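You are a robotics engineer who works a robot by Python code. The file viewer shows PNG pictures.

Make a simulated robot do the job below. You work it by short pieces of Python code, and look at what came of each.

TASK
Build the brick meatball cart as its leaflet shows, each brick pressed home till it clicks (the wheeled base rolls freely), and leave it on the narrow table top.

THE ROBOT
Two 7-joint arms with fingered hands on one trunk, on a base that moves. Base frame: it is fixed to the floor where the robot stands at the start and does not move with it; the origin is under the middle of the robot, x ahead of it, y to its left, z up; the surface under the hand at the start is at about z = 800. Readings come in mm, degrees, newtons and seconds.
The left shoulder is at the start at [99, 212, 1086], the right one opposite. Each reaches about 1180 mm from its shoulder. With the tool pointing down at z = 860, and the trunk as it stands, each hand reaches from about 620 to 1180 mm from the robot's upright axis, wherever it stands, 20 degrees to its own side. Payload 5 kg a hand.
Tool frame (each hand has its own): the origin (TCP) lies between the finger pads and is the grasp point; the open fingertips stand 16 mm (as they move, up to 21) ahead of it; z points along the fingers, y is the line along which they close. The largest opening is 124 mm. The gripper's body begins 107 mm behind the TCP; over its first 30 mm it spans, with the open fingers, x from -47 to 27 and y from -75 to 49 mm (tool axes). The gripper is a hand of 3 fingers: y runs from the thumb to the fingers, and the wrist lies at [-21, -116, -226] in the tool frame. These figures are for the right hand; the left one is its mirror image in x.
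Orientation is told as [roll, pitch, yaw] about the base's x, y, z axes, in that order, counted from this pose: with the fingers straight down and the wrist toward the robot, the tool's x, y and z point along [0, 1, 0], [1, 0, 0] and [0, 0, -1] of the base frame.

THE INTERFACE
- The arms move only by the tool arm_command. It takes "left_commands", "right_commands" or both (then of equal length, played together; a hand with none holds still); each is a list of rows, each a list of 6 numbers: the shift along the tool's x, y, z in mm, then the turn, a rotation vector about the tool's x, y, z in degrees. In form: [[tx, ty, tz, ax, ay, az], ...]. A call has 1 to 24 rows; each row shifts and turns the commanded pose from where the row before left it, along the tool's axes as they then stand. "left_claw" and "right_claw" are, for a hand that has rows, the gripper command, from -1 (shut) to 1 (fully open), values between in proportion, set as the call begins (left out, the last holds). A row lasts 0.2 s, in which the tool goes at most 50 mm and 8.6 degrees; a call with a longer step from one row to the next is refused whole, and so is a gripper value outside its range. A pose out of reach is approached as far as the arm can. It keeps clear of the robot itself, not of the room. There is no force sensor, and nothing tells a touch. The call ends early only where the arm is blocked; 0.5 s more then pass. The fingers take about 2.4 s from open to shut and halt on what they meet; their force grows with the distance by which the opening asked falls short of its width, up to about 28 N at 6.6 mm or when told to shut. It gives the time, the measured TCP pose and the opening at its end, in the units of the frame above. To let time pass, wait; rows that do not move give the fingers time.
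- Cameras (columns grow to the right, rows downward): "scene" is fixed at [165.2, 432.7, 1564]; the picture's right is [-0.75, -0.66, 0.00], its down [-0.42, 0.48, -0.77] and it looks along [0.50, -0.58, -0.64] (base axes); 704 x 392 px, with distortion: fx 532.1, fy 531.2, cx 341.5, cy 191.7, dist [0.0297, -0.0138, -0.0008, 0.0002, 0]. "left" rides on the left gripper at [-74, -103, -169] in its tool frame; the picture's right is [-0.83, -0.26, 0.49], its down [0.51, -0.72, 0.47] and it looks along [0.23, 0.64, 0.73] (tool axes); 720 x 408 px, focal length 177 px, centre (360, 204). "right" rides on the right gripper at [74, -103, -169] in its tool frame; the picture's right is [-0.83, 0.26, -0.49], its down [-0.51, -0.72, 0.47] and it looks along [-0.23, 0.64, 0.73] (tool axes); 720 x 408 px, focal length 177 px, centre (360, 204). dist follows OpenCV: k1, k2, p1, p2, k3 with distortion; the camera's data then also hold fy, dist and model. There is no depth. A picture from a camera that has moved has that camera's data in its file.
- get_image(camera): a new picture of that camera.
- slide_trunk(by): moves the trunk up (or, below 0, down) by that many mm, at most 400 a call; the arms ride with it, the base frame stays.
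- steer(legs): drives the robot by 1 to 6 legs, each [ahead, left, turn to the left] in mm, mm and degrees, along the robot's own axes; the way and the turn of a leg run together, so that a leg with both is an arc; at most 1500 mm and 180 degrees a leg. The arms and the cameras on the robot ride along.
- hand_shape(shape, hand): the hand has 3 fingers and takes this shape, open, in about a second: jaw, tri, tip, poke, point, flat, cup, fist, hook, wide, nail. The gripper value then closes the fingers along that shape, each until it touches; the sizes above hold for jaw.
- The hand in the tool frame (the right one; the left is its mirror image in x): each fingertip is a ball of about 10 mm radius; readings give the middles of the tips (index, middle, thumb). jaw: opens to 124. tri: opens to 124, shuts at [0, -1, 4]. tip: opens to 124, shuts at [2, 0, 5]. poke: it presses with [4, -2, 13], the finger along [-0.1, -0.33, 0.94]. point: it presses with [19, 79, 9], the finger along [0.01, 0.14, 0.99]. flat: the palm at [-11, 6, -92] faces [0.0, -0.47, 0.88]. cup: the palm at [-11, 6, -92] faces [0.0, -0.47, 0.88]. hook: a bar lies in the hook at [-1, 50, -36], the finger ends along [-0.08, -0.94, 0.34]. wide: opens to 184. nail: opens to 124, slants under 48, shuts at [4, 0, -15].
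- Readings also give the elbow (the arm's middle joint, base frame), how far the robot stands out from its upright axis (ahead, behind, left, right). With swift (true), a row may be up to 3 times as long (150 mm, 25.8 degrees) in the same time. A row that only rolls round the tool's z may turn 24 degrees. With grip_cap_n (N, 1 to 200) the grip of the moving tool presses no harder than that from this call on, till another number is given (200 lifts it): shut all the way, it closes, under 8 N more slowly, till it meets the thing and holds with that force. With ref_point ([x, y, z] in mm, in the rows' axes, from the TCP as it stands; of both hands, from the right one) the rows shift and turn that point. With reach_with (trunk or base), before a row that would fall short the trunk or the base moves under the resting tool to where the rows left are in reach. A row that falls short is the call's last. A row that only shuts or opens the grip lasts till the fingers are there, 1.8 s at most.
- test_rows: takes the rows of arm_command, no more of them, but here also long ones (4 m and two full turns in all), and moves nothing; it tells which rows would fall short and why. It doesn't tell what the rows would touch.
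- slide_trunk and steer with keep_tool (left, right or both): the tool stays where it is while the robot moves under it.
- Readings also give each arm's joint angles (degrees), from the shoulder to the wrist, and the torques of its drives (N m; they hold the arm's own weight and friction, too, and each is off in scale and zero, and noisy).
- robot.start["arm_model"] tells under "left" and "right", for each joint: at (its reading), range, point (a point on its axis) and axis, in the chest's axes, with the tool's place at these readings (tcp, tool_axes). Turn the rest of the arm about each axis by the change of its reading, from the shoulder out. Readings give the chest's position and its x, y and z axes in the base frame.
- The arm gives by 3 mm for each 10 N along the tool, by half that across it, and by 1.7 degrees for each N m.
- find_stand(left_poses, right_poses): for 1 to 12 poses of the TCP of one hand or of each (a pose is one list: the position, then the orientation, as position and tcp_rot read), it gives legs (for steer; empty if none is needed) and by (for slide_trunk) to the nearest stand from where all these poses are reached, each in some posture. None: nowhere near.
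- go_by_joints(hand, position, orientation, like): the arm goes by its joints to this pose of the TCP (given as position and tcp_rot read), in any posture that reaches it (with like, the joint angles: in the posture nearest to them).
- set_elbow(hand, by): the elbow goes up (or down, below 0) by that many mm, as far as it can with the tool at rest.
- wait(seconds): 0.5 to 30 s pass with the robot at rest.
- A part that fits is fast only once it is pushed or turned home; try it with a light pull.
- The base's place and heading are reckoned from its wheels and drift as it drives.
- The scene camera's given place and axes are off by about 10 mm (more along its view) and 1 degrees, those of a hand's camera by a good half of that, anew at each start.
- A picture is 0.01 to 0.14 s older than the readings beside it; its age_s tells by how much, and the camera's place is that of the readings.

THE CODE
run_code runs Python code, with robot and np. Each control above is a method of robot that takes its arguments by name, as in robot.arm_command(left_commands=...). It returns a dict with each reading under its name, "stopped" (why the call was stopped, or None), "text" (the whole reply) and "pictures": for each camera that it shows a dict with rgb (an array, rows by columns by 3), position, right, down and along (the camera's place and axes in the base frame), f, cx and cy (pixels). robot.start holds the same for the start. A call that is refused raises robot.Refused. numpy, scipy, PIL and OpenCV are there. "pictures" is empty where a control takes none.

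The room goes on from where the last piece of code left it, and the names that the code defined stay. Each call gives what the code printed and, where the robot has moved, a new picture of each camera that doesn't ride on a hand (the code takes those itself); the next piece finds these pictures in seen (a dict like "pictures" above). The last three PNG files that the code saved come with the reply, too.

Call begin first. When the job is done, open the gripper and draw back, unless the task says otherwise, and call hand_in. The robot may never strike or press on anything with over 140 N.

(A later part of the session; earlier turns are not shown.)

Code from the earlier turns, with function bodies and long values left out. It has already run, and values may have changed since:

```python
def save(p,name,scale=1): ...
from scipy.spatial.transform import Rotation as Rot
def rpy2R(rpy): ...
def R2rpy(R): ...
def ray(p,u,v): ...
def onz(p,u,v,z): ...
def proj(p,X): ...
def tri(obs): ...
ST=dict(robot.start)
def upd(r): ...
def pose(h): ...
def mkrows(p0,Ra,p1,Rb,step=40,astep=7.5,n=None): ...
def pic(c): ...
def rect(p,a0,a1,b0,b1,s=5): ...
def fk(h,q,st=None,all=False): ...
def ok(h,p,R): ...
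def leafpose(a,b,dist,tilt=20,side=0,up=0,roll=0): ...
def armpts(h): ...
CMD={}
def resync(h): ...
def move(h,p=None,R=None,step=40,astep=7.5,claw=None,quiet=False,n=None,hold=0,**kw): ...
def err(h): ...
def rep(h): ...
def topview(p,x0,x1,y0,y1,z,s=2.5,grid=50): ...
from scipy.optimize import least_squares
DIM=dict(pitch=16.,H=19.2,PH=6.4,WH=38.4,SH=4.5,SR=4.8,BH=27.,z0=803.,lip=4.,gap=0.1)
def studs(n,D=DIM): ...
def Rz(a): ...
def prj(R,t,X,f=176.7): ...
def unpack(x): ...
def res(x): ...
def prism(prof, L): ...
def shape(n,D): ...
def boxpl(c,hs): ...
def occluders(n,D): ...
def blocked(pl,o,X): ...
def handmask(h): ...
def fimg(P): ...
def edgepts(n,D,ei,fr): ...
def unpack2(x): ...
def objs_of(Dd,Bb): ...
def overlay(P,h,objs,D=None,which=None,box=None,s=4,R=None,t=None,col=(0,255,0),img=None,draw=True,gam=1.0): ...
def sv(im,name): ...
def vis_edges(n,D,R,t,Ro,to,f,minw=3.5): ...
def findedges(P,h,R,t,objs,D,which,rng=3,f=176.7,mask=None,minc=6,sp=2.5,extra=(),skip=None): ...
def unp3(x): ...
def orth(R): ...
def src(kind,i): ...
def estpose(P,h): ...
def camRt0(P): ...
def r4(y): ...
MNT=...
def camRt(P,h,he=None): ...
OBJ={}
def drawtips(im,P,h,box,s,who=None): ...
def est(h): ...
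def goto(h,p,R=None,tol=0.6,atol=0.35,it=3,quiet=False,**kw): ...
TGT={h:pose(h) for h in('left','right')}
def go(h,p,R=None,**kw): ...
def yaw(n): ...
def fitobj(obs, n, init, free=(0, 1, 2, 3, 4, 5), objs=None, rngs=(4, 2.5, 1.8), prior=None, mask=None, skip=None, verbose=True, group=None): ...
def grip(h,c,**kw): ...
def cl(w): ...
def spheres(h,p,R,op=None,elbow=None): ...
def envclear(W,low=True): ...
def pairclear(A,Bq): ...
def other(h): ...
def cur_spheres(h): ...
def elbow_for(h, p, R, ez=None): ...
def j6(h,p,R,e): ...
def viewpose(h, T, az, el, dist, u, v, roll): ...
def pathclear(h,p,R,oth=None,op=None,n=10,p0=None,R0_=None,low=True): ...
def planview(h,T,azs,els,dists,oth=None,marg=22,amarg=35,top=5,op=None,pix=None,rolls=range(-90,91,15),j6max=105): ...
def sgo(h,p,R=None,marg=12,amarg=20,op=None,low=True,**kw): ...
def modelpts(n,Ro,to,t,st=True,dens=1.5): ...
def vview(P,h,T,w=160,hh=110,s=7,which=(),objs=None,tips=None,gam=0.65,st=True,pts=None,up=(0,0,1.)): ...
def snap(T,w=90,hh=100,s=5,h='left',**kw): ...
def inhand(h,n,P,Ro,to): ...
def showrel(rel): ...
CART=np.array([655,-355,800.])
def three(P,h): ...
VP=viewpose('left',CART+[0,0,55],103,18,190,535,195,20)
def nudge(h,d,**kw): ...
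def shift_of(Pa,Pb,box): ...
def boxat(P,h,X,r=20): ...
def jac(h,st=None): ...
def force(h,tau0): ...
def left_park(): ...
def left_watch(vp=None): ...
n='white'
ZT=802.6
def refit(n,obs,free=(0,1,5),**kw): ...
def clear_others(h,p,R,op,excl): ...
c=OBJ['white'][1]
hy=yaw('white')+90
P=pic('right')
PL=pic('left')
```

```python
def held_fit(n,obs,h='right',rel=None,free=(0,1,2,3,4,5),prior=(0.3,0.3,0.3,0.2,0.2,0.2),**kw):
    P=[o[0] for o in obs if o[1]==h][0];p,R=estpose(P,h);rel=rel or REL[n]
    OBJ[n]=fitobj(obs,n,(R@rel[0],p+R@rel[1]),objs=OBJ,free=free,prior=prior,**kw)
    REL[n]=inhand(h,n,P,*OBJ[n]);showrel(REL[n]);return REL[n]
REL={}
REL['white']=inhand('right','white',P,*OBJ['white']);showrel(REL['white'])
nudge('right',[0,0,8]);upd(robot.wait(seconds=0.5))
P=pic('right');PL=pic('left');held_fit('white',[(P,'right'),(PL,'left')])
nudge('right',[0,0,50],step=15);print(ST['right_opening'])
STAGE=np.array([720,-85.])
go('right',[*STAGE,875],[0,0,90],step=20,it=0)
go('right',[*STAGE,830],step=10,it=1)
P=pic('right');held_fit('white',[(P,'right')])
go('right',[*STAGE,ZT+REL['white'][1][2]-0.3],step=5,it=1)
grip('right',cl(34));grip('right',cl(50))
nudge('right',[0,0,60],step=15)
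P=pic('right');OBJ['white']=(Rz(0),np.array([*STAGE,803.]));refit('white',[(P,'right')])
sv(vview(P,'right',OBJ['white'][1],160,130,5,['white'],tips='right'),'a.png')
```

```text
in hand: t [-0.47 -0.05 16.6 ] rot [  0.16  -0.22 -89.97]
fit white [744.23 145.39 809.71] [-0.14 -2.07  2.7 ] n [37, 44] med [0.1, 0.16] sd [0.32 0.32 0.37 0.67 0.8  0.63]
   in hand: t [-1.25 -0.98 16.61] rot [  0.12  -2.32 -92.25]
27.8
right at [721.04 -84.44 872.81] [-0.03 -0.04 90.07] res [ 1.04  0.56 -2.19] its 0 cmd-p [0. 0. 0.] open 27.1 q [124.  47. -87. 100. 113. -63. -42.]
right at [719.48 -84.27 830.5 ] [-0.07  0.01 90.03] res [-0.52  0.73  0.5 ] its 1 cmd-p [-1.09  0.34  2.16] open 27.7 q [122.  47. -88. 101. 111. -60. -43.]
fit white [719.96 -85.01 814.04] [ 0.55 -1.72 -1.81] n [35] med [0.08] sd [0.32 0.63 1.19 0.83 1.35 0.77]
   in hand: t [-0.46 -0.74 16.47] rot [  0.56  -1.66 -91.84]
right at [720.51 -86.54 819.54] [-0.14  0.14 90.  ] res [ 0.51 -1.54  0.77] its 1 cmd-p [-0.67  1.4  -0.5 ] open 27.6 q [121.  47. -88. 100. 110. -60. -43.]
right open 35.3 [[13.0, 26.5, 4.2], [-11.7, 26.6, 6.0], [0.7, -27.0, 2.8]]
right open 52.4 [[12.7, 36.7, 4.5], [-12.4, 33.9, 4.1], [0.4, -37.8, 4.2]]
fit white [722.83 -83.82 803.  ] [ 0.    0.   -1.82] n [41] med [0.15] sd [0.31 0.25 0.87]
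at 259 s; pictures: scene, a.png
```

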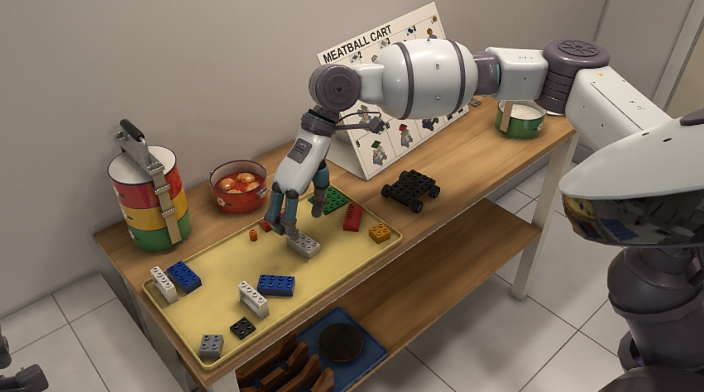

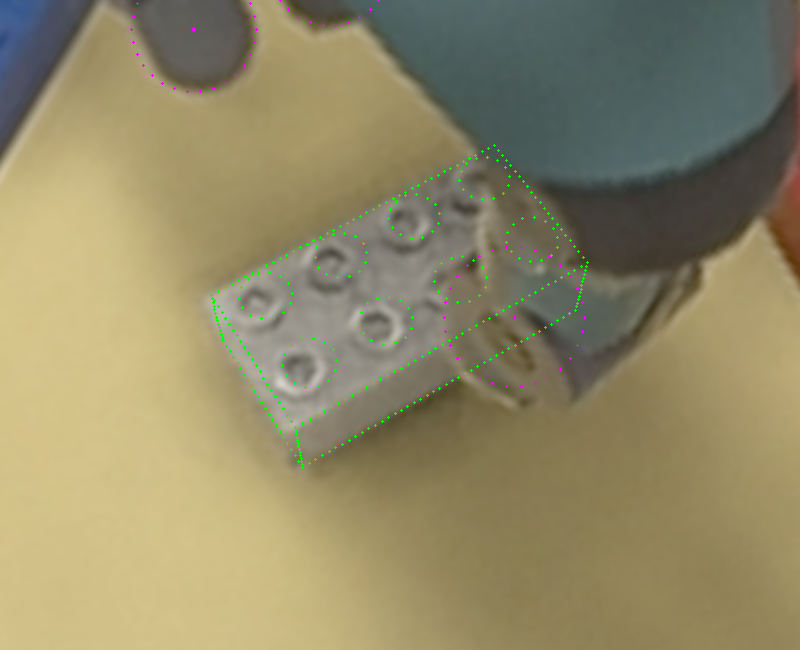

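```python
c=OBJ['white'][1]
P1=P
P2=sgo('right',[c[0]+10,c[1]-45,885],[0,0,0],it=0,claw=cl(78))
OBJ['white']=(Rz(-1.8),np.array([721,-85,803.]))
refit('white',[(P2,'right')]);refit('white',[(P1,'right'),(P2,'right')])
sv(vview(P2,'right',OBJ['white'][1],120,110,7,['white']),'a.png')
c=OBJ['white'][1];hy=yaw('white')
print(clear_others('right',[c[0],c[1],820],[0,0,hy],78,['white']))
go('right',[c[0],c[1],850],[0,0,hy],it=2)
P=go('right',[c[0],c[1],820],step=8)
sv(vview(P,'right',OBJ['white'][1],120,110,7,['white'],tips='right'),'b.png')
```

```text
right at [ 732.72 -128.56  884.  ] [ 0.34  0.1  -0.23] res [-0.1   0.26 -1.  ] its 0 cmd-p [0. 0. 0.] open 78.0 q [135.  50. -97. 120.  59. -75.  76.]
fit white [720.22 -83.41 803.  ] [ 0.    0.   -1.62] n [64] med [0.04] sd [0.12 0.09 0.27]
fit white [720.26 -83.48 803.  ] [ 0.    0.   -1.51] n [41, 64] med [0.2, 0.05] sd [0.12 0.08 0.25]
{'table': 2.0, 'tiffin': 150.6, 'pot': 64.2, 'gpot': 517.1, 'leaf': 211.8, 'wall': 217.9, 'bricks': 7.0}
right at [720.62 -84.16 850.1 ] [ 0.2  -0.05 -1.64] res [ 0.36 -0.68  0.1 ] its 2 cmd-p [-1.03 -1.2   1.33] open 78.0 q [132.  44. -98. 121.  55. -78.  84.]
right at [721.41 -83.87 820.53] [ 0.07  0.02 -1.81] res [ 1.15 -0.39  0.53] its 3 cmd-p [0.59 0.57 0.93] open 79.2 q [ 130.   44. -100.  121.   52.  -77.   85.]
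at 266 s; pictures: scene, a.png, b.png
```

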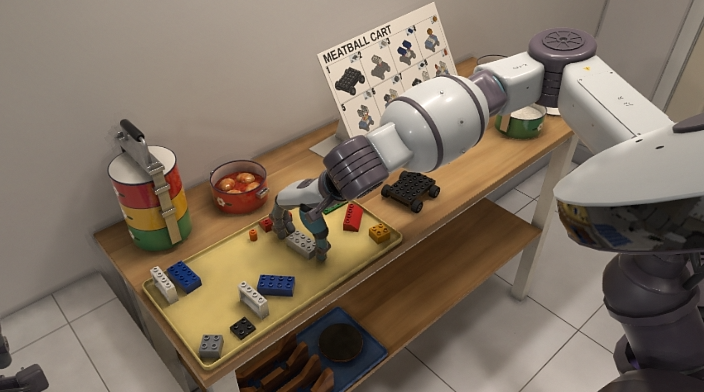

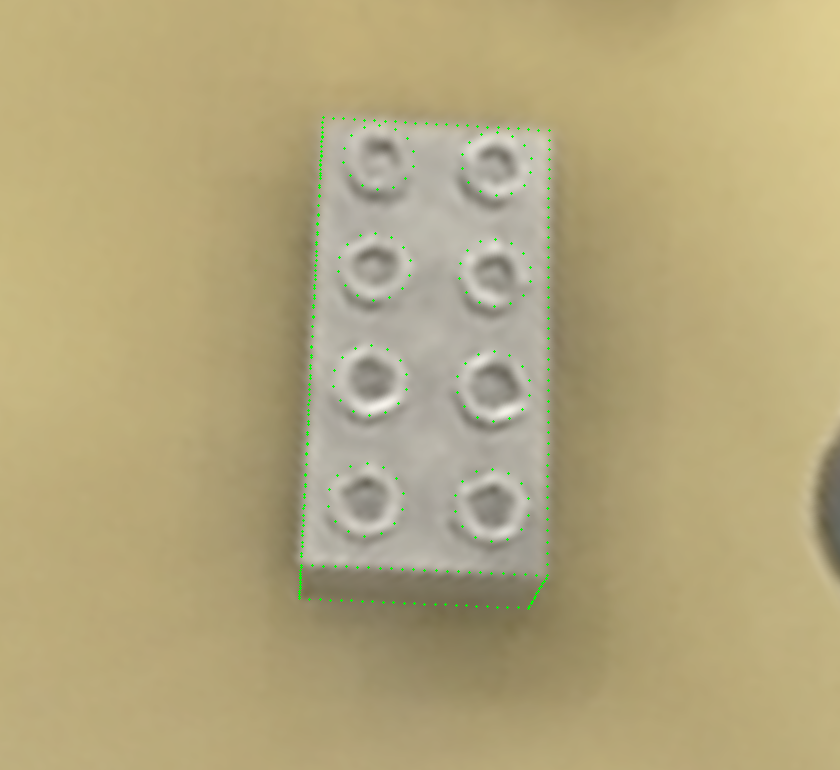

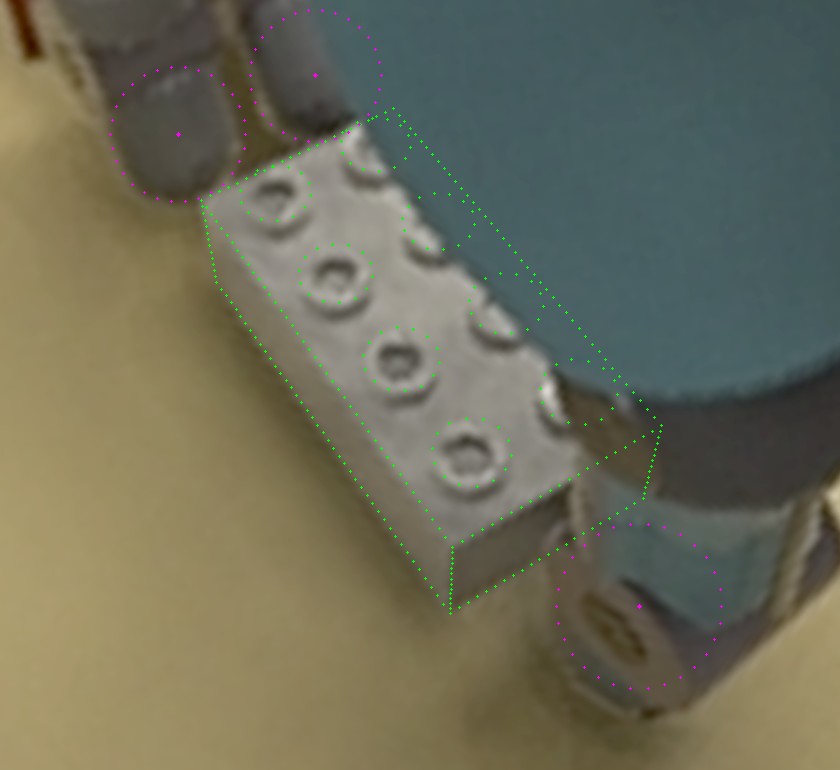

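```python
grip('right',cl(64));grip('right',cl(54))
P=pic('right');REL['white']=inhand('right','white',P,*OBJ['white']);showrel(REL['white'])
nudge('right',[0,0,8]);upd(robot.wait(seconds=0.5));print(ST['right_opening'])
P=pic('right');held_fit('white',[(P,'right')])
assert ST['right_opening']>55
nudge('right',[0,0,60],step=15)
# places on the cart: (u,v) centre in mm from the base centre, height over the deck, yaw against the base
SLOT=dict(white=(0,0,0,90),blueA=(32,0,0,90),blueB=(-32,0,0,90),ochre=(16,0,19.2,90),winA=(40,0,19.2,90),winB=(-8,0,19.2,90),grey=(-32,0,19.2,90),black=(-32,0,38.4,90),orange=(-40,-8,44.8,90),green=(16,0,57.6,90),redA=(32,0,64,90),redB=(0,0,64,-90))
def slotrel(n):
    u,v,z,a=SLOT[n];return Rz(a),np.array([u,v,DIM['BH']+z])
def slot(n):
    Rb,tb=OBJ['base'];r=slotrel(n);return Rb@r[0],tb+Rb@r[1]
def tcp_for(n,dz):
    Rs,ts=slot(n);R=Rs@REL[n][0].T;return ts+[0,0,dz]-R@REL[n][1],R
p,R=tcp_for('white',35);print(p,R2rpy(R))
go('right',[p[0],p[1],895],[0,0,0],step=25,it=0)
OBJ.pop('white')
left_watch()
go('right',p,[0,0,R2rpy(R)[2]],step=10,it=1)
P=pic('right');PL=pic('left');held_fit('white',[(P,'right'),(PL,'left')]);refit('base',[(P,'right'),(PL,'left')],free=(0,1,2,5))
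sv(vview(PL,'left',CART+[0,0,55],160,130,7,['base','white'],tips='right'),'a.png')
sv(vview(P,'right',CART+[0,0,45],160,130,6,['base','white'],tips='right'),'b.png')
```

```text
right open 64.4 [[13.9, 41.9, 5.0], [-12.4, 42.2, 5.0], [-0.1, -43.0, 4.0]]
right open 57.0 [[11.5, 39.5, 4.6], [-11.6, 39.2, 4.7], [-0.1, -40.0, 3.8]]
   in hand: t [-0.4  -0.4  16.54] rot [-0.19 -0.15  0.19]
57.2
fit white [720.1  -83.47 811.12] [ 0.1  -0.05 -2.02] n [39] med [0.04] sd [0.9  0.36 1.3  0.61 1.45 0.51]
   in hand: t [ 0.15 -0.63 16.72] rot [-0.13 -0.26 -0.3 ]
[ 656.01 -355.19  882.22] [ 0.13  0.26 -0.  ]
right at [ 655.73 -355.53  894.26] [ 0.31  0.06 -0.11] res [-0.27 -0.35 -0.74] its 0 cmd-p [0. 0. 0.] open 57.1 q [136.  80. -95. 127.  65. -68.  52.]
left at [ 806.81 -279.39  880.81] [ -4.82 -48.63 -44.5 ] res [ 2.2  -3.85  1.95] its 0 cmd-p [0. 0. 0.] open 8.0 q [119.  20. -99.  99. -17. -32. 106.]
right at [ 655.48 -354.92  882.87] [-0.24 -0.19  0.29] res [-0.52  0.27  0.65] its 1 cmd-p [-0.61  1.23  0.21] open 57.3 q [134.  80. -96. 128.  63. -66.  53.]
fit white [ 655.53 -354.25  867.21] [ 0.54 -0.14  0.33] n [38, 79] med [0.14, 0.13] sd [0.06 0.13 0.13 0.4  0.18 0.29]
   in hand: t [ 0.74 -0.   15.66] rot [0.77 0.05 0.04]
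fit base [ 655.45 -355.05  799.19] [  0.     0.   -90.36] n [34, 101] med [0.26, 0.15] sd [0.04 0.15 0.12 0.06]
at 285 s; pictures: scene, a.png, b.png
```

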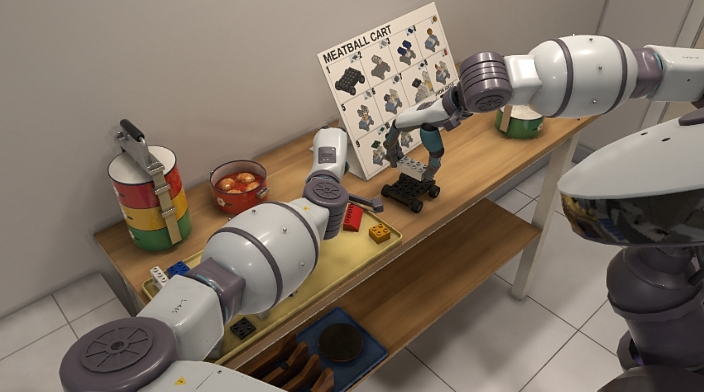

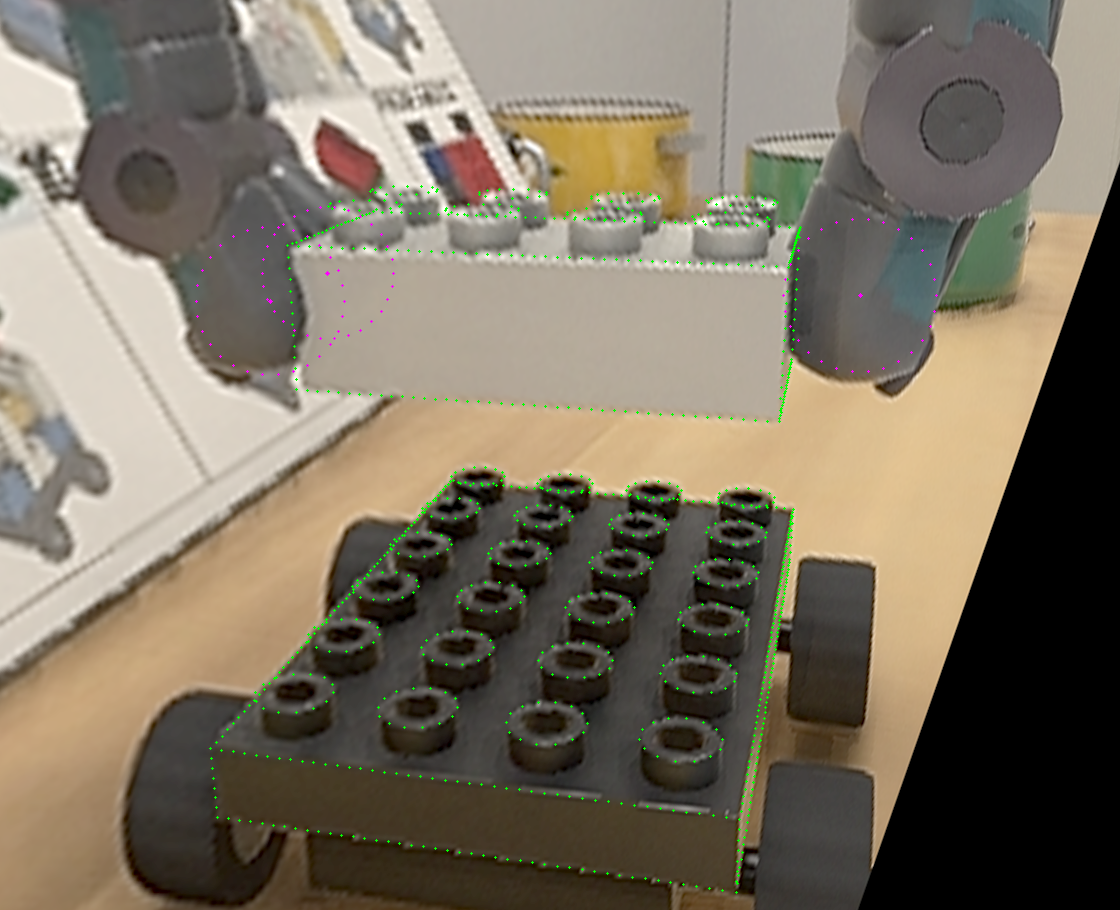

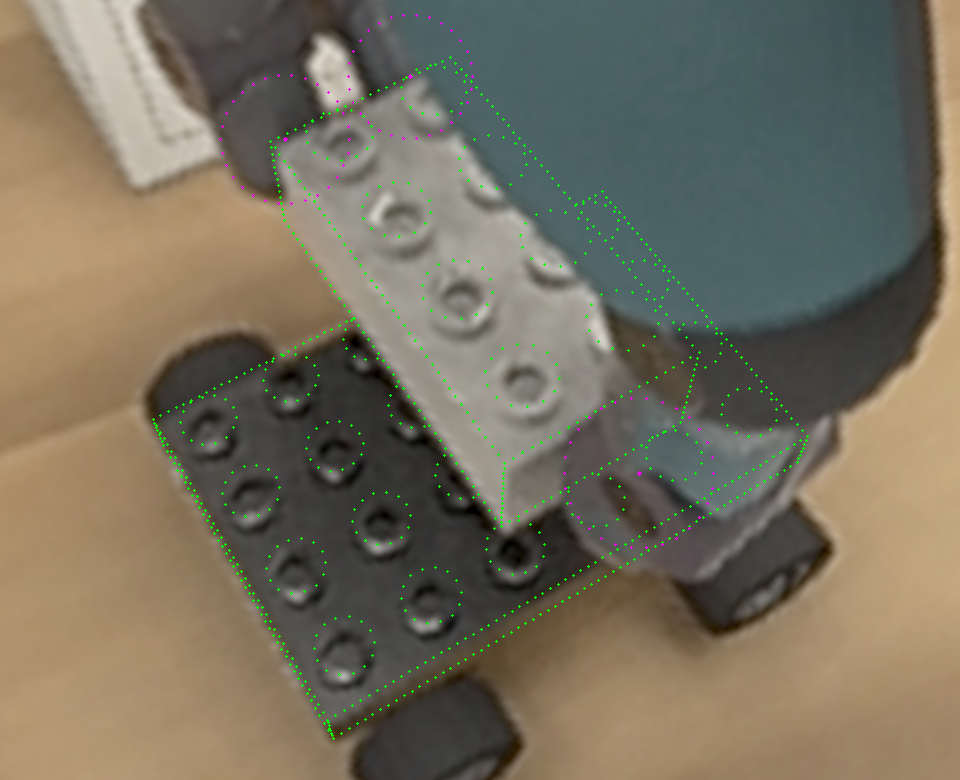

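```python
BUILT=[]
def sync_cart():
    for m in BUILT: OBJ[m]=slot(m)
def hand_occ(P,who):
    # the placing hand's finger balls as occluders
    st=P['st'];p,R=np.array(st[who+'_position']),rpy2R(st[who+'_tcp_rot']);o=[]
    dirs=np.array([[i,j,k] for i in(-1,0,1) for j in(-1,0,1) for k in(-1,0,1) if (i,j,k)!=(0,0,0)],float);dirs/=np.linalg.norm(dirs,axis=1)[:,None]
    for i,ft in enumerate(st[who+'_fingertips']):
        ft=np.array(ft);sg=-1 if i==2 else 1
        for d,r in(([0,sg*1.5,0],9.5),([0,sg*8,-12],11),([0,sg*14,-30],12)):
            o.append((np.eye(3),p+R@(ft+d),[np.c_[dirs,np.full(len(dirs),r)]]))
    return o
def skip_hidden(n,a,b): return False
def relfit(n,obs,rngs=(3.5,2.2,1.6),bprior=(0.25,0.25,0.25,0.25,0.25,0.25),cartfree=False,verbose=True,who='right',skip=None):
    group={'base':(np.eye(3),np.zeros(3))};group.update({m:slotrel(m) for m in BUILT})
    Rb0,tb0=OBJ['base'];Rn0,tn0=OBJ[n] if n else (None,None);cams=[camRt(P,h) for P,h in obs];nc=len(obs)
    x=np.zeros(12+6*nc);tl=0.2 if cartfree else 5
    pr=np.r_[[0.1,0.1,0.3,tl,tl,0.2],bprior,np.tile([1.0]*3+[7]*3,nc)]
    def PO(x):
        dR=lambda v:Rot.from_rotvec(v,degrees=True).as_matrix()
        return (dR(x[3:6])@Rb0,tb0+x[:3]),((dR(x[9:12])@Rn0,tn0+x[6:9]) if n else None),[(dR(x[15+6*i:18+6*i])@R,t+x[12+6*i:15+6*i]) for i,(R,t) in enumerate(cams)]
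    for rng in rngs:
        (Rb,tb),ob,cs=PO(x);objs=dict(OBJ)
        for m,(Rg,tg) in group.items(): objs[m]=(Rb@Rg,tb+Rb@tg)
        if n: objs[n]=ob
        data=[]
        for i,((P,h),(R,t)) in enumerate(zip(obs,cs)):
            M=findedges(P,h,R,t,objs,DIM,list(group)+([n] if n else []),rng,mask=P.get('mask'),extra=hand_occ(P,who),skip=skip)
            for isn in(0,1):
                Ms={m:e for m,e in M.items() if (m==n)==bool(isn)}
                if Ms: data.append((i,isn,np.vstack([edgepts(m,DIM,e[0],e[1]) if isn else edgepts(m,DIM,e[0],e[1])@group[m][0].T+group[m][1] for m,e in Ms.items()]),*[np.concatenate([e[j] for e in Ms.values()]) for j in(2,3,4)]))
        def rs(x,full=False):
            ob_,on,cs=PO(x);o=[]
            for i,isn,X,uv,Nn,w in data:
                Ro,to=on if isn else ob_;o.append(((prj(*cs[i],X@Ro.T+to)-uv)*Nn).sum(1)*w)
            return o if full else np.r_[np.concatenate(o),x*pr*0.5]
        s=least_squares(rs,x,loss='cauchy',f_scale=max(rng/5,0.4));x=s.x
    ob_,on,cs=PO(x);OBJ['base']=ob_;sync_cart()
    for (P,h),c_ in zip(obs,cs): P['Rt']=c_
    info=[(obs[d[0]][1][0]+('B' if d[1] else 'C'),len(o),round(float(np.median(np.abs(o))),2)) for d,o in zip(data,rs(x,True))]
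    if not n:
        if verbose: print('cart',ob_[1],Rot.from_matrix(ob_[0]).as_euler('xyz',degrees=True),info)
        return
    OBJ[n]=on;Rs,ts=slot(n);e=on[1]-ts;a=Rot.from_matrix(on[0]@Rs.T).as_rotvec(degrees=True)
    if verbose: print(n,'off',e,'rot',a,'| cart',ob_[1],Rot.from_matrix(ob_[0]).as_euler('xyz',degrees=True),info)
    return e,a
def look(n,h='right',useleft=True,**kw):
    P=pic(h);Po=pic(other(h));p,R=estpose(P,h);OBJ[n]=(R@REL[n][0],p+R@REL[n][1])
    e,a=relfit(n,[(P,h)]+([(Po,other(h))] if useleft else []),who=h,**kw)
    Rc,tc=P['Rt'];R=Rc@MNT[h][0].T;p=tc-R@MNT[h][1]
    REL[n]=(R.T@OBJ[n][0],R.T@(OBJ[n][1]-p));LAST[h]=P;LAST[other(h)]=Po
    return e,a
LAST={}
def correct(n,e,a,dz,h='right',g=1.0,ga=1.0,**kw):
    dR=Rot.from_rotvec(-np.array(a)*ga,degrees=True).as_matrix();arm=CMD[h][1]@REL[n][1]
    d=-(e-np.array([0,0,dz]))*g+arm-dR@arm
    move(h,CMD[h][0]+d,dR@CMD[h][1],quiet=True,step=8,**kw);TGT[h]=(TGT[h][0]+d,dR@TGT[h][1])
def show(n,w=130,hh=100,s=8,extra=True):
    T=OBJ[n][1]+[0,0,5];wh=[n,'base']+BUILT if extra else [n]
    sv(vview(LAST['left'],'left',T,w,hh,s,wh),'a.png');sv(vview(LAST['right'],'right',T,w,hh,s-1,wh),'b.png')
n='white'
e,a=look(n);correct(n,e,a,12,ga=0.7)
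e,a=look(n);correct(n,e,a,8,ga=0.7)
e,a=look(n);showrel(REL[n]);show(n)
```

```text
white off [ 0.87  0.7  35.79] rot [ 0.21 -0.57  1.87] | cart [ 655.22 -353.83  799.26] [  0.     0.13 -90.37] [('rC', 28, 0.08), ('rB', 38, 0.11), ('lC', 100, 0.15), ('lB', 80, 0.15)]
white off [-0.21  0.43 10.28] rot [-0.27  0.17 -0.88] | cart [ 655.12 -355.55  798.19] [ -0.     0.16 -90.42] [('rC', 23, 0.1), ('rB', 39, 0.05), ('lC', 81, 0.16), ('lB', 91, 0.18)]
white off [-1.03 -0.14  8.78] rot [-1.32 -0.19 -0.04] | cart [ 655.26 -355.85  797.57] [ -0.08   0.21 -90.44] [('rC', 23, 0.09), ('rB', 39, 0.12), ('lC', 86, 0.16), ('lB', 95, 0.19)]
   in hand: t [ 0.18 -0.6  16.63] rot [-0.78 -0.07  0.09]
at 287 s; pictures: scene, a.png, b.png
```

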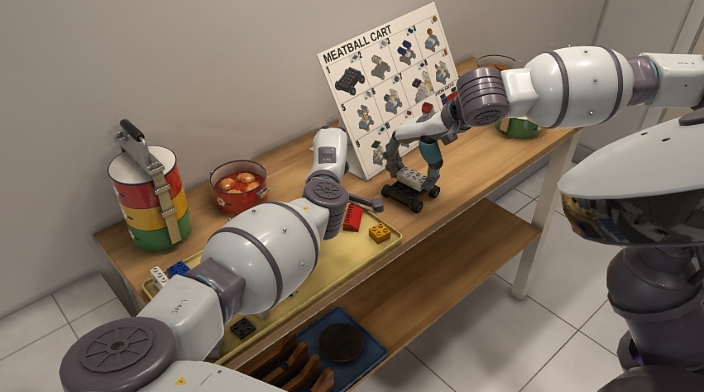

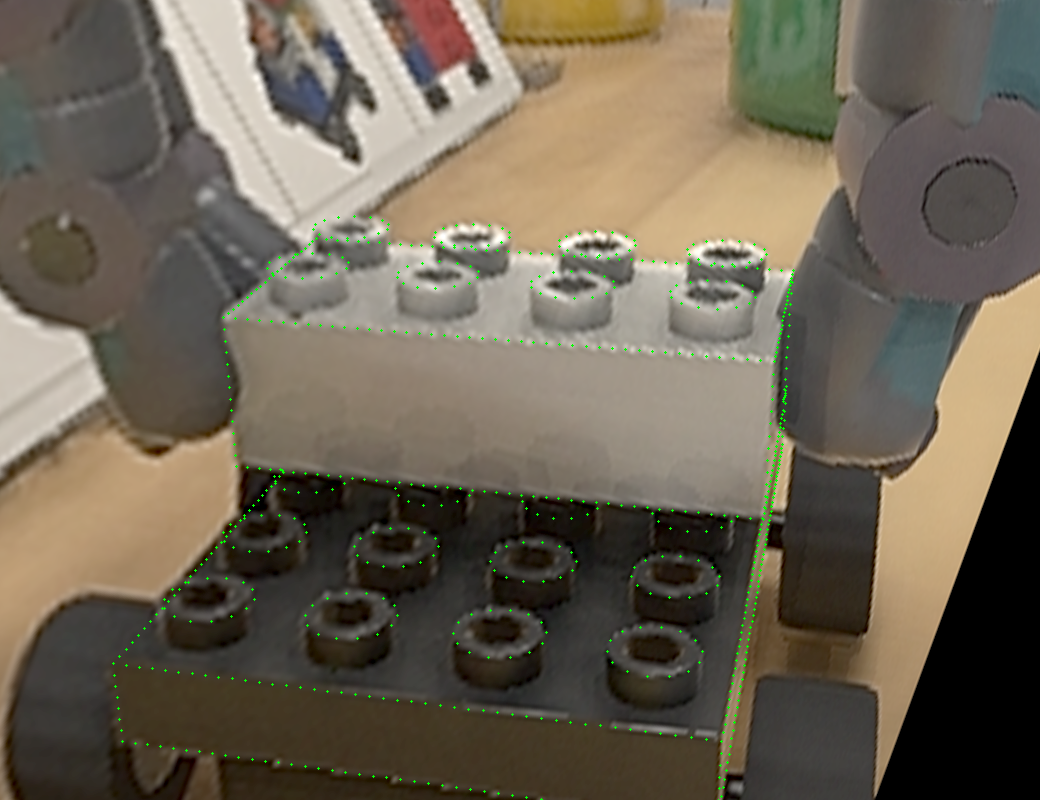

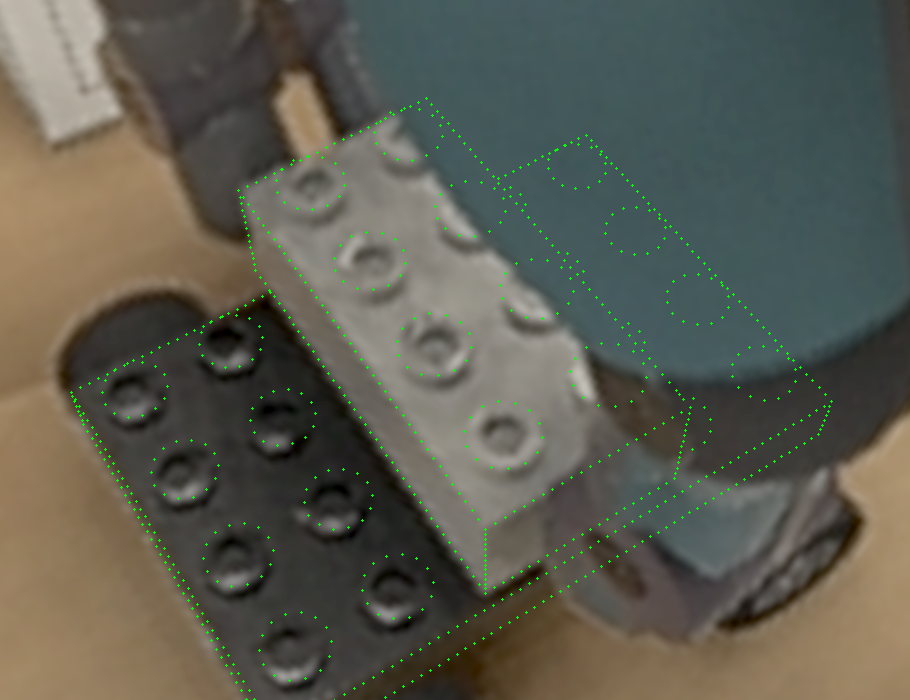

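```python
def taus(h,k=3):
    return np.array(ST[h+'_joint torques'],float)
BP=(0.3,0.3,0.3,1.5,1.0,1.0)
correct(n,e,a,6,ga=0.4);e,a=look(n,bprior=BP);T0=[taus('right')]
correct(n,[e[0],e[1],6],a*0,6);e,a=look(n,bprior=BP);T0.append(taus('right'));tau0=np.mean(T0,0)
for i in range(4):
    nudge('right',[0,0,-2]);e,a=look(n,bprior=BP);print('   F',force('right',tau0),'cmdz',CMD['right'][0][2].round(1),'tcpz',estpose(LAST['right'],'right')[0][2].round(1),ST['right_opening'],REL[n][1])
show(n)
```

```text
white off [ 0.18 -0.15  6.41] rot [-0.84  0.23  0.57] | cart [ 655.43 -356.04  797.65] [ -0.07   0.24 -90.41] [('rC', 24, 0.06), ('rB', 38, 0.12), ('lC', 81, 0.17), ('lB', 91, 0.21)]
white off [ 0.19 -0.25  6.59] rot [-0.84  0.2   0.61] | cart [ 655.34 -355.94  797.67] [ -0.07   0.29 -90.41] [('rC', 24, 0.08), ('rB', 38, 0.13), ('lC', 87, 0.18), ('lB', 92, 0.2)]
white off [ 0.29 -0.42  5.56] rot [-0.68 -0.09  0.57] | cart [ 655.08 -355.77  797.72] [ -0.05   0.32 -90.42] [('rC', 24, 0.09), ('rB', 39, 0.14), ('lC', 87, 0.17), ('lB', 78, 0.21)]
   F [0.12 0.58 1.89] cmdz 853.6 tcpz 851.8 57.2 [-0.26 -0.5  16.75]
white off [ 0.09 -0.43  5.46] rot [-0.61 -0.07  0.64] | cart [ 655.35 -356.06  797.43] [ -0.01   0.35 -90.35] [('rC', 24, 0.09), ('rB', 38, 0.12), ('lC', 88, 0.14), ('lB', 77, 0.22)]
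   F [0.87 0.13 4.65] cmdz 851.6 tcpz 851.2 57.3 [-0.43 -0.23 16.78]
white off [ 0.05 -0.45  5.57] rot [-0.73 -0.15  0.78] | cart [ 655.54 -355.56  797.31] [ -0.     0.37 -90.4 ] [('rC', 24, 0.09), ('rB', 39, 0.12), ('lC', 85, 0.16), ('lB', 79, 0.19)]
   F [-0.42 -0.63  8.3 ] cmdz 849.6 tcpz 851.3 57.3 [-0.52 -0.21 16.75]
white off [ 0.1  -0.42  5.65] rot [-0.71 -0.17  0.78] | cart [ 655.43 -355.45  797.02] [  0.02   0.4  -90.48] [('rC', 23, 0.07), ('rB', 39, 0.14), ('lC', 83, 0.15), ('lB', 80, 0.19)]
   F [-0.13  0.29 11.94] cmdz 847.6 tcpz 851.1 57.6 [-0.51 -0.19 16.51]
at 290 s; pictures: scene, a.png, b.png
```

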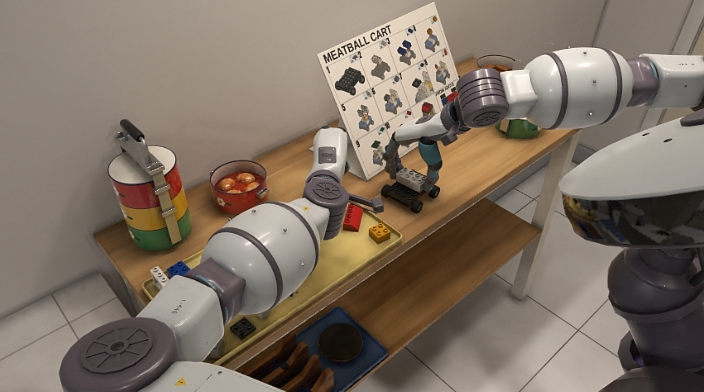

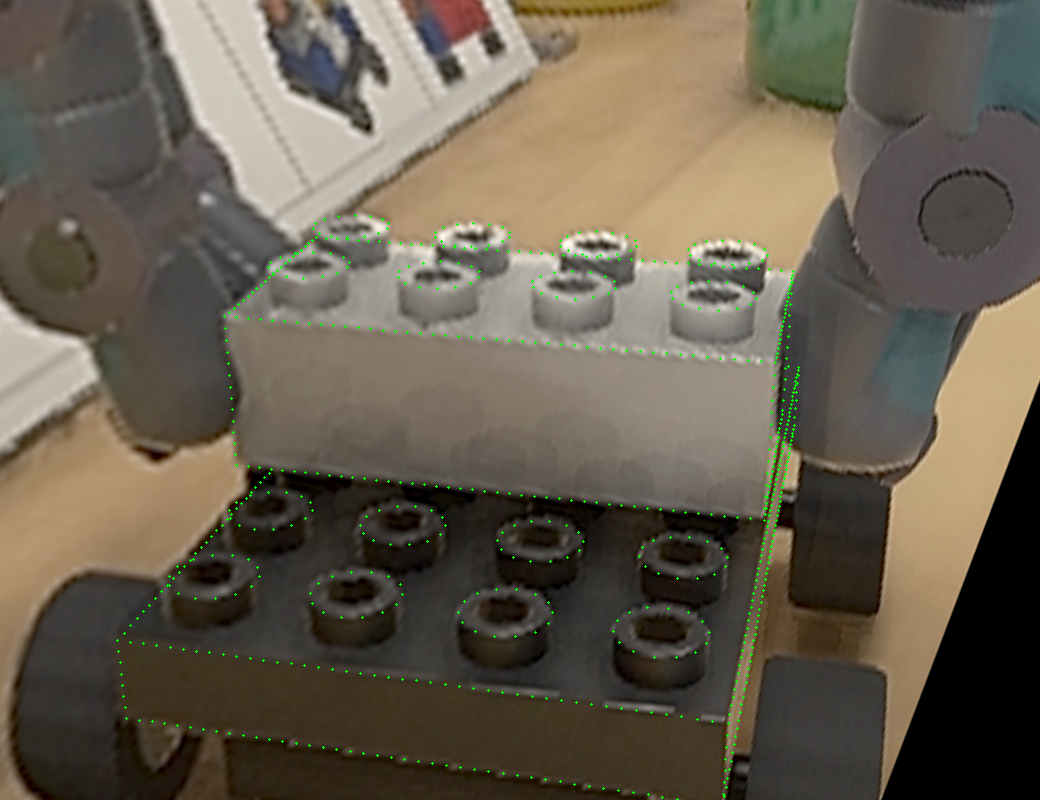

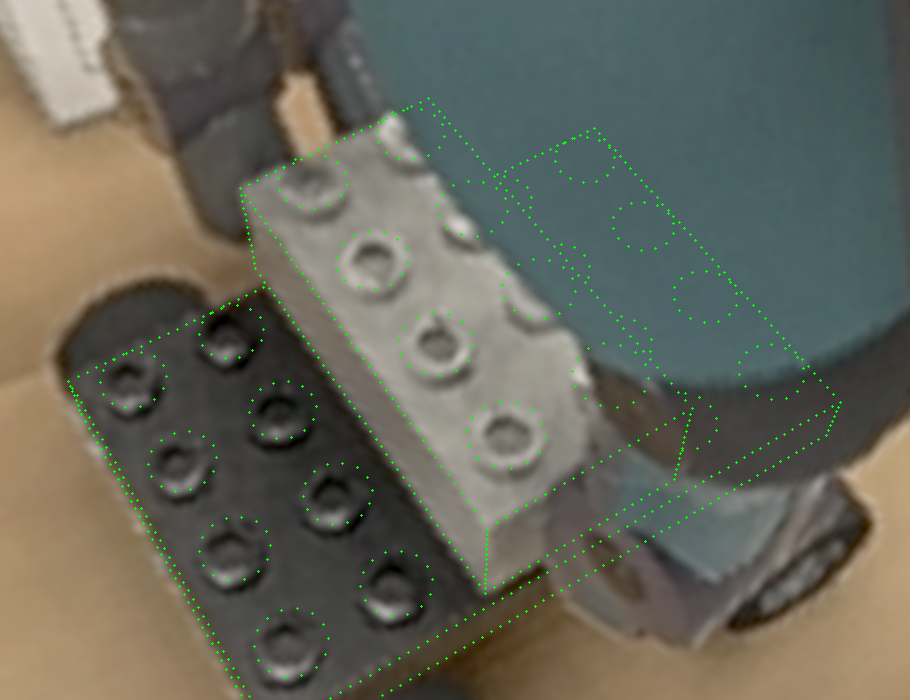

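```python
def prt(n,h='right'): print('   F',force(h,tau0),'cmdz',CMD[h][0][2].round(1),'tcpz',estpose(LAST[h],h)[0][2].round(1),ST[h+'_opening'],REL[n][1])
for i in range(5):
    nudge('right',[0,0,-2]);e,a=look(n,bprior=BP,rngs=(6,3.5,2.2,1.6));prt(n)
    if e[2]<2 or REL[n][1][2]<14: break
show(n)
```

```text
white off [-0.77 -0.68  5.53] rot [-0.74  1.07 -0.72] | cart [ 656.72 -355.69  797.1 ] [  1.13   0.42 -89.01] [('rC', 29, 0.18), ('rB', 39, 0.12), ('lC', 82, 0.21), ('lB', 80, 0.19)]
   F [-2.47  0.17 16.09] cmdz 845.6 tcpz 850.9 57.5 [-0.57 -0.51 16.53]
white off [-0.89 -0.7   5.46] rot [-0.61  1.13 -0.9 ] | cart [ 657.32 -354.12  797.32] [  1.2    0.44 -88.82] [('rC', 30, 0.24), ('rB', 38, 0.11), ('lC', 77, 0.23), ('lB', 93, 0.21)]
   F [-1.87  0.05 20.09] cmdz 843.6 tcpz 851.1 57.6 [-0.58 -0.35 16.62]
white off [-0.97 -0.45  5.69] rot [-0.79  0.55  0.38] | cart [ 657.49 -354.62  797.13] [  1.17   0.49 -89.27] [('rC', 24, 0.1), ('rB', 39, 0.11), ('lC', 92, 0.17), ('lB', 85, 0.22)]
   F [ 0.11  0.65 19.4 ] cmdz 841.6 tcpz 849.8 58.1 [-0.3  -0.54 15.11]
white off [-0.94 -0.48  5.73] rot [-0.78  0.52  0.43] | cart [ 655.59 -353.87  797.09] [  1.17   0.5  -89.97] [('rC', 30, 0.08), ('rB', 37, 0.12), ('lC', 81, 0.17), ('lB', 78, 0.23)]
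   F [-4.3  -0.36 25.09] cmdz 839.6 tcpz 849.3 58.0 [-0.3  -1.4  14.76]
white off [ 0.14 -0.46  5.67] rot [-0.88 -0.08  0.95] | cart [ 655.66 -354.14  797.35] [  0.24   0.52 -90.48] [('rC', 24, 0.05), ('rB', 38, 0.12), ('lC', 80, 0.14), ('lB', 85, 0.17)]
   F [-1.44  0.2  25.2 ] cmdz 837.6 tcpz 847.9 58.1 [-0.29 -0.44 12.9 ]
at 294 s; pictures: scene, a.png, b.png
```

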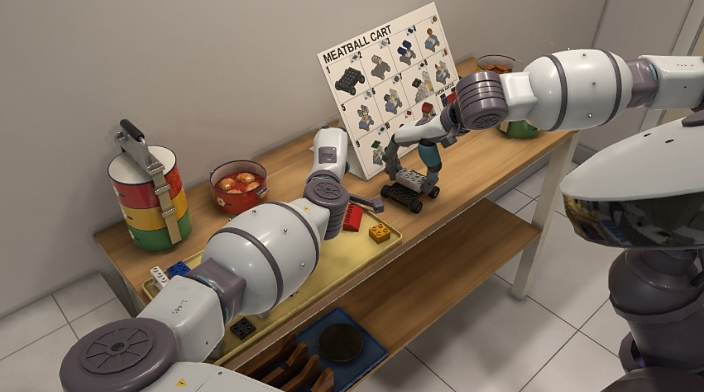

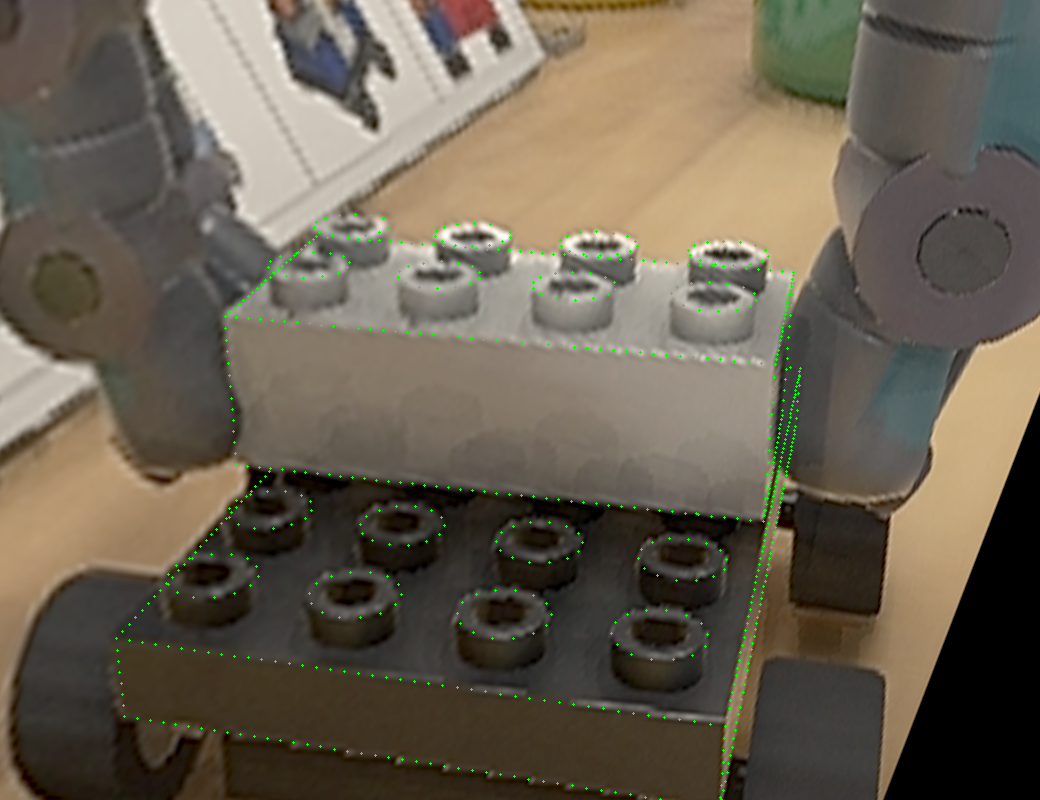

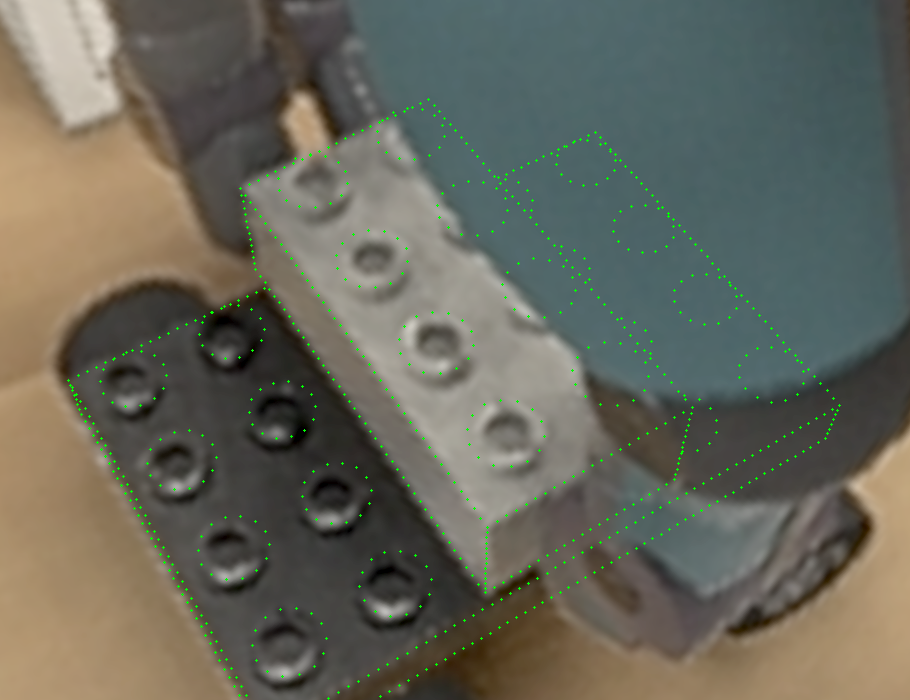

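```python
nudge('right',[0,0,9]);e,a=look(n,bprior=BP);prt(n)
grip('right',cl(49));e,a=look(n,bprior=BP);prt(n)
z0=REL[n][1][2]
for i in range(7):
    nudge('right',[0,0,-3 if i>1 else -4]);e,a=look(n,bprior=BP,rngs=(3.5,2.2,1.6));prt(n)
    if e[2]<3 or REL[n][1][2]<z0-2: break
show(n)
```

```text
white off [ 0.12 -0.43  5.86] rot [-0.92 -0.2   0.98] | cart [ 655.4  -354.17  796.67] [  0.08   0.56 -90.47] [('rC', 23, 0.08), ('rB', 37, 0.11), ('lC', 81, 0.17), ('lB', 86, 0.23)]
   F [-0.3  -0.63  7.84] cmdz 846.6 tcpz 847.6 57.5 [-0.19 -0.34 13.27]
right open 54.7 [[11.7, 37.6, 4.7], [-12.2, 38.4, 3.7], [-1.1, -39.5, 4.8]]
white off [ 0.13 -0.38  5.94] rot [-1.   -0.23  0.88] | cart [ 655.29 -353.74  796.62] [  0.03   0.6  -90.51] [('rC', 23, 0.06), ('rB', 38, 0.12), ('lC', 79, 0.13), ('lB', 83, 0.19)]
   F [0.01 0.34 7.35] cmdz 846.6 tcpz 847.7 54.7 [-0.16 -0.28 13.37]
white off [ 0.21 -0.39  5.82] rot [-1.07 -0.36  1.22] | cart [ 655.27 -354.13  796.9 ] [  0.04   0.63 -90.54] [('rC', 24, 0.06), ('rB', 37, 0.1), ('lC', 84, 0.18), ('lB', 81, 0.19)]
   F [ 1.52  0.5  14.9 ] cmdz 842.6 tcpz 847.5 54.9 [ 0.   -0.07 12.92]
white off [ 0.27 -0.42  5.86] rot [-1.12 -0.45  1.26] | cart [ 655.9  -354.39  796.72] [  0.06   0.67 -90.51] [('rC', 24, 0.07), ('rB', 36, 0.13), ('lC', 84, 0.15), ('lB', 91, 0.18)]
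   F [ 1.37  0.41 21.17] cmdz 838.6 tcpz 846.8 55.5 [-0.16 -0.01 12.37]
white off [ 0.45 -0.21  6.37] rot [-1.16 -0.92  1.66] | cart [ 655.37 -354.98  796.38] [ -0.07   0.7  -90.75] [('rC', 23, 0.07), ('rB', 37, 0.09), ('lC', 90, 0.14), ('lB', 84, 0.23)]
   F [-1.02  0.09 26.76] cmdz 835.6 tcpz 846.5 55.5 [-0.05 -0.11 11.87]
white off [ 0.07 -0.54  5.76] rot [-1.07 -0.52  1.03] | cart [ 656.12 -352.71  796.57] [ -0.12   0.7  -90.4 ] [('rC', 24, 0.09), ('rB', 39, 0.11), ('lC', 97, 0.14), ('lB', 92, 0.21)]
   F [-1.55  1.07 31.51] cmdz 832.6 tcpz 846.2 55.7 [-0.29 -0.3  12.  ]
white off [ 0.09 -0.58  5.71] rot [-1.07 -0.43  1.02] | cart [ 656.17 -352.8   796.58] [ -0.11   0.7  -90.41] [('rC', 24, 0.06), ('rB', 37, 0.12), ('lC', 96, 0.16), ('lB', 93, 0.18)]
   F [-1.36 -0.08 37.17] cmdz 829.6 tcpz 846.1 55.8 [-0.43 -0.35 11.85]
white off [-0.35 -0.12 -5.02] rot [-1.11  0.64  1.43] | cart [ 655.89 -355.52  797.29] [ -0.08   0.76 -90.16] [('rC', 21, 0.09), ('rB', 14, 0.3), ('lC', 65, 0.15), ('lB', 40, 0.3)]
   F [-2.1  -0.02 25.17] cmdz 826.6 tcpz 836.3 54.6 [-0.93 -0.25 12.26]
at 300 s; pictures: scene, a.png, b.png
```

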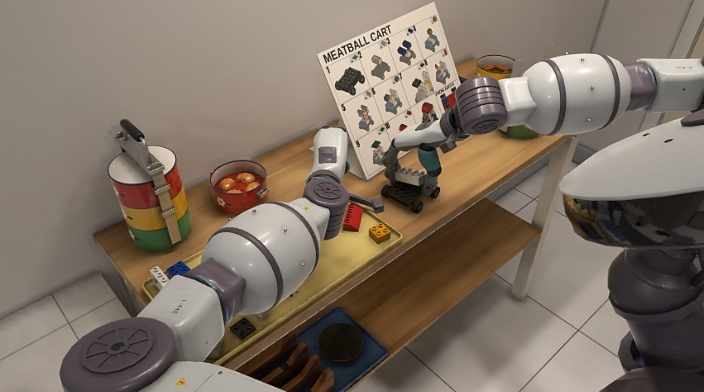

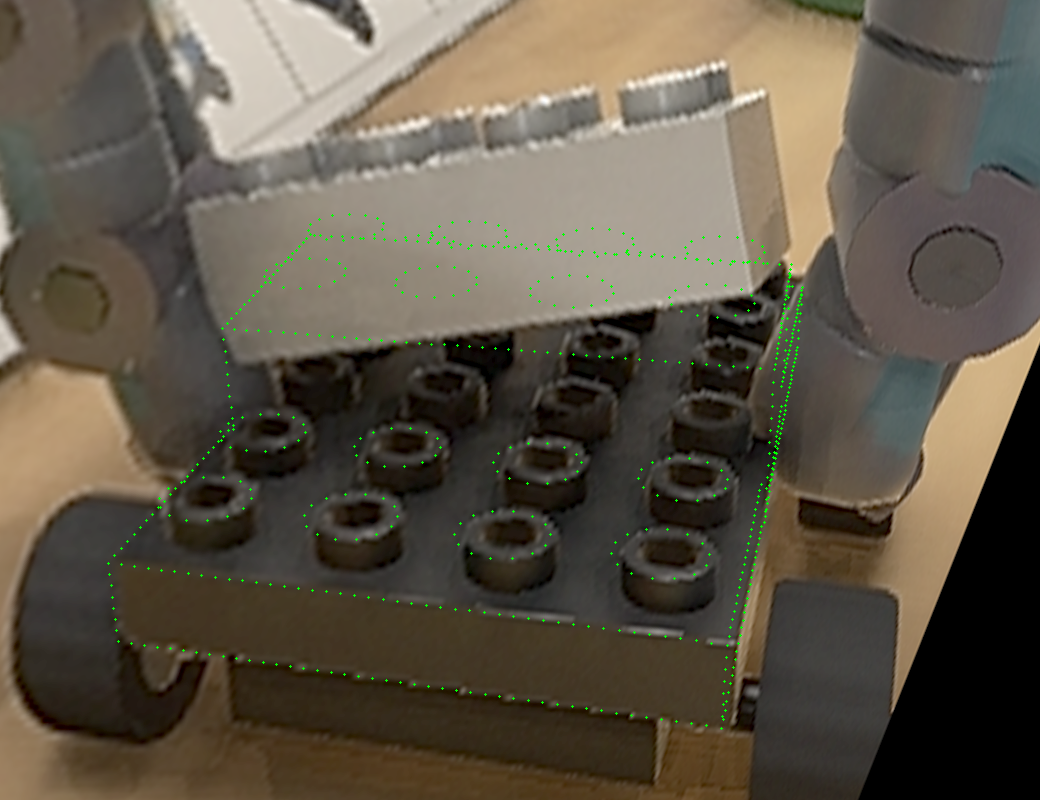

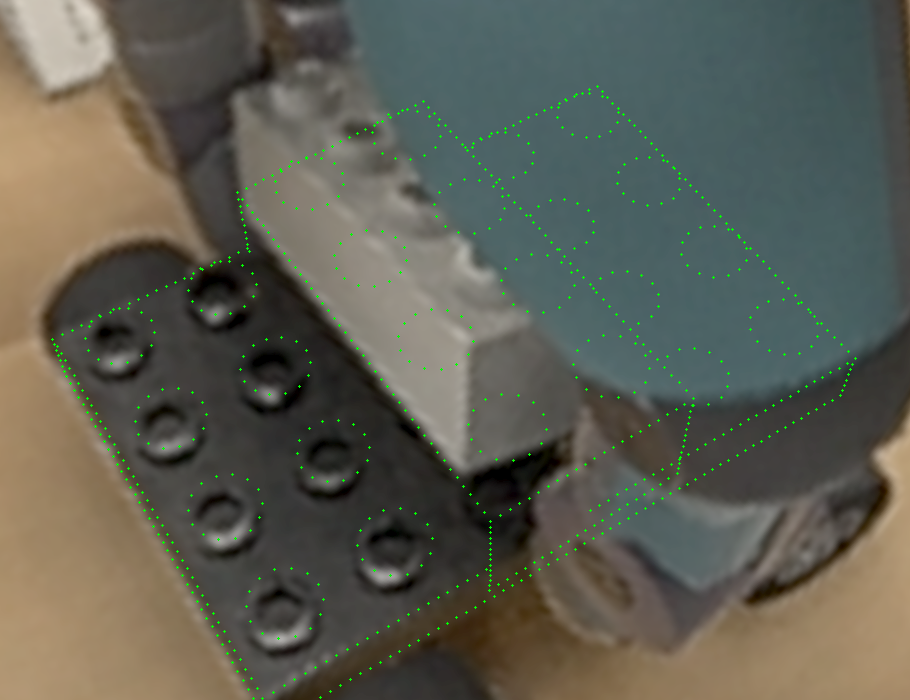

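```python
nudge('right',[0,0,11],step=4);upd(robot.wait(seconds=0.5))
P=pic('right');PL=pic('left');LAST.update(right=P,left=PL);prt(n);print(ST['right_fingertips'])
T=CART+[0,0,45]
sv(vview(PL,'left',T,140,110,8,tips='right'),'a.png');sv(vview(P,'right',T,140,110,7,tips='right'),'b.png')
```

```text
F [-0.08  0.23  6.11] cmdz 837.6 tcpz 837.5 53.7 [-0.93 -0.25 12.26]
[[13.0, 35.7, 5.2], [-12.1, 35.7, 4.2], [-1.1, -40.7, 2.7]]
at 302 s; pictures: scene, a.png, b.png
```

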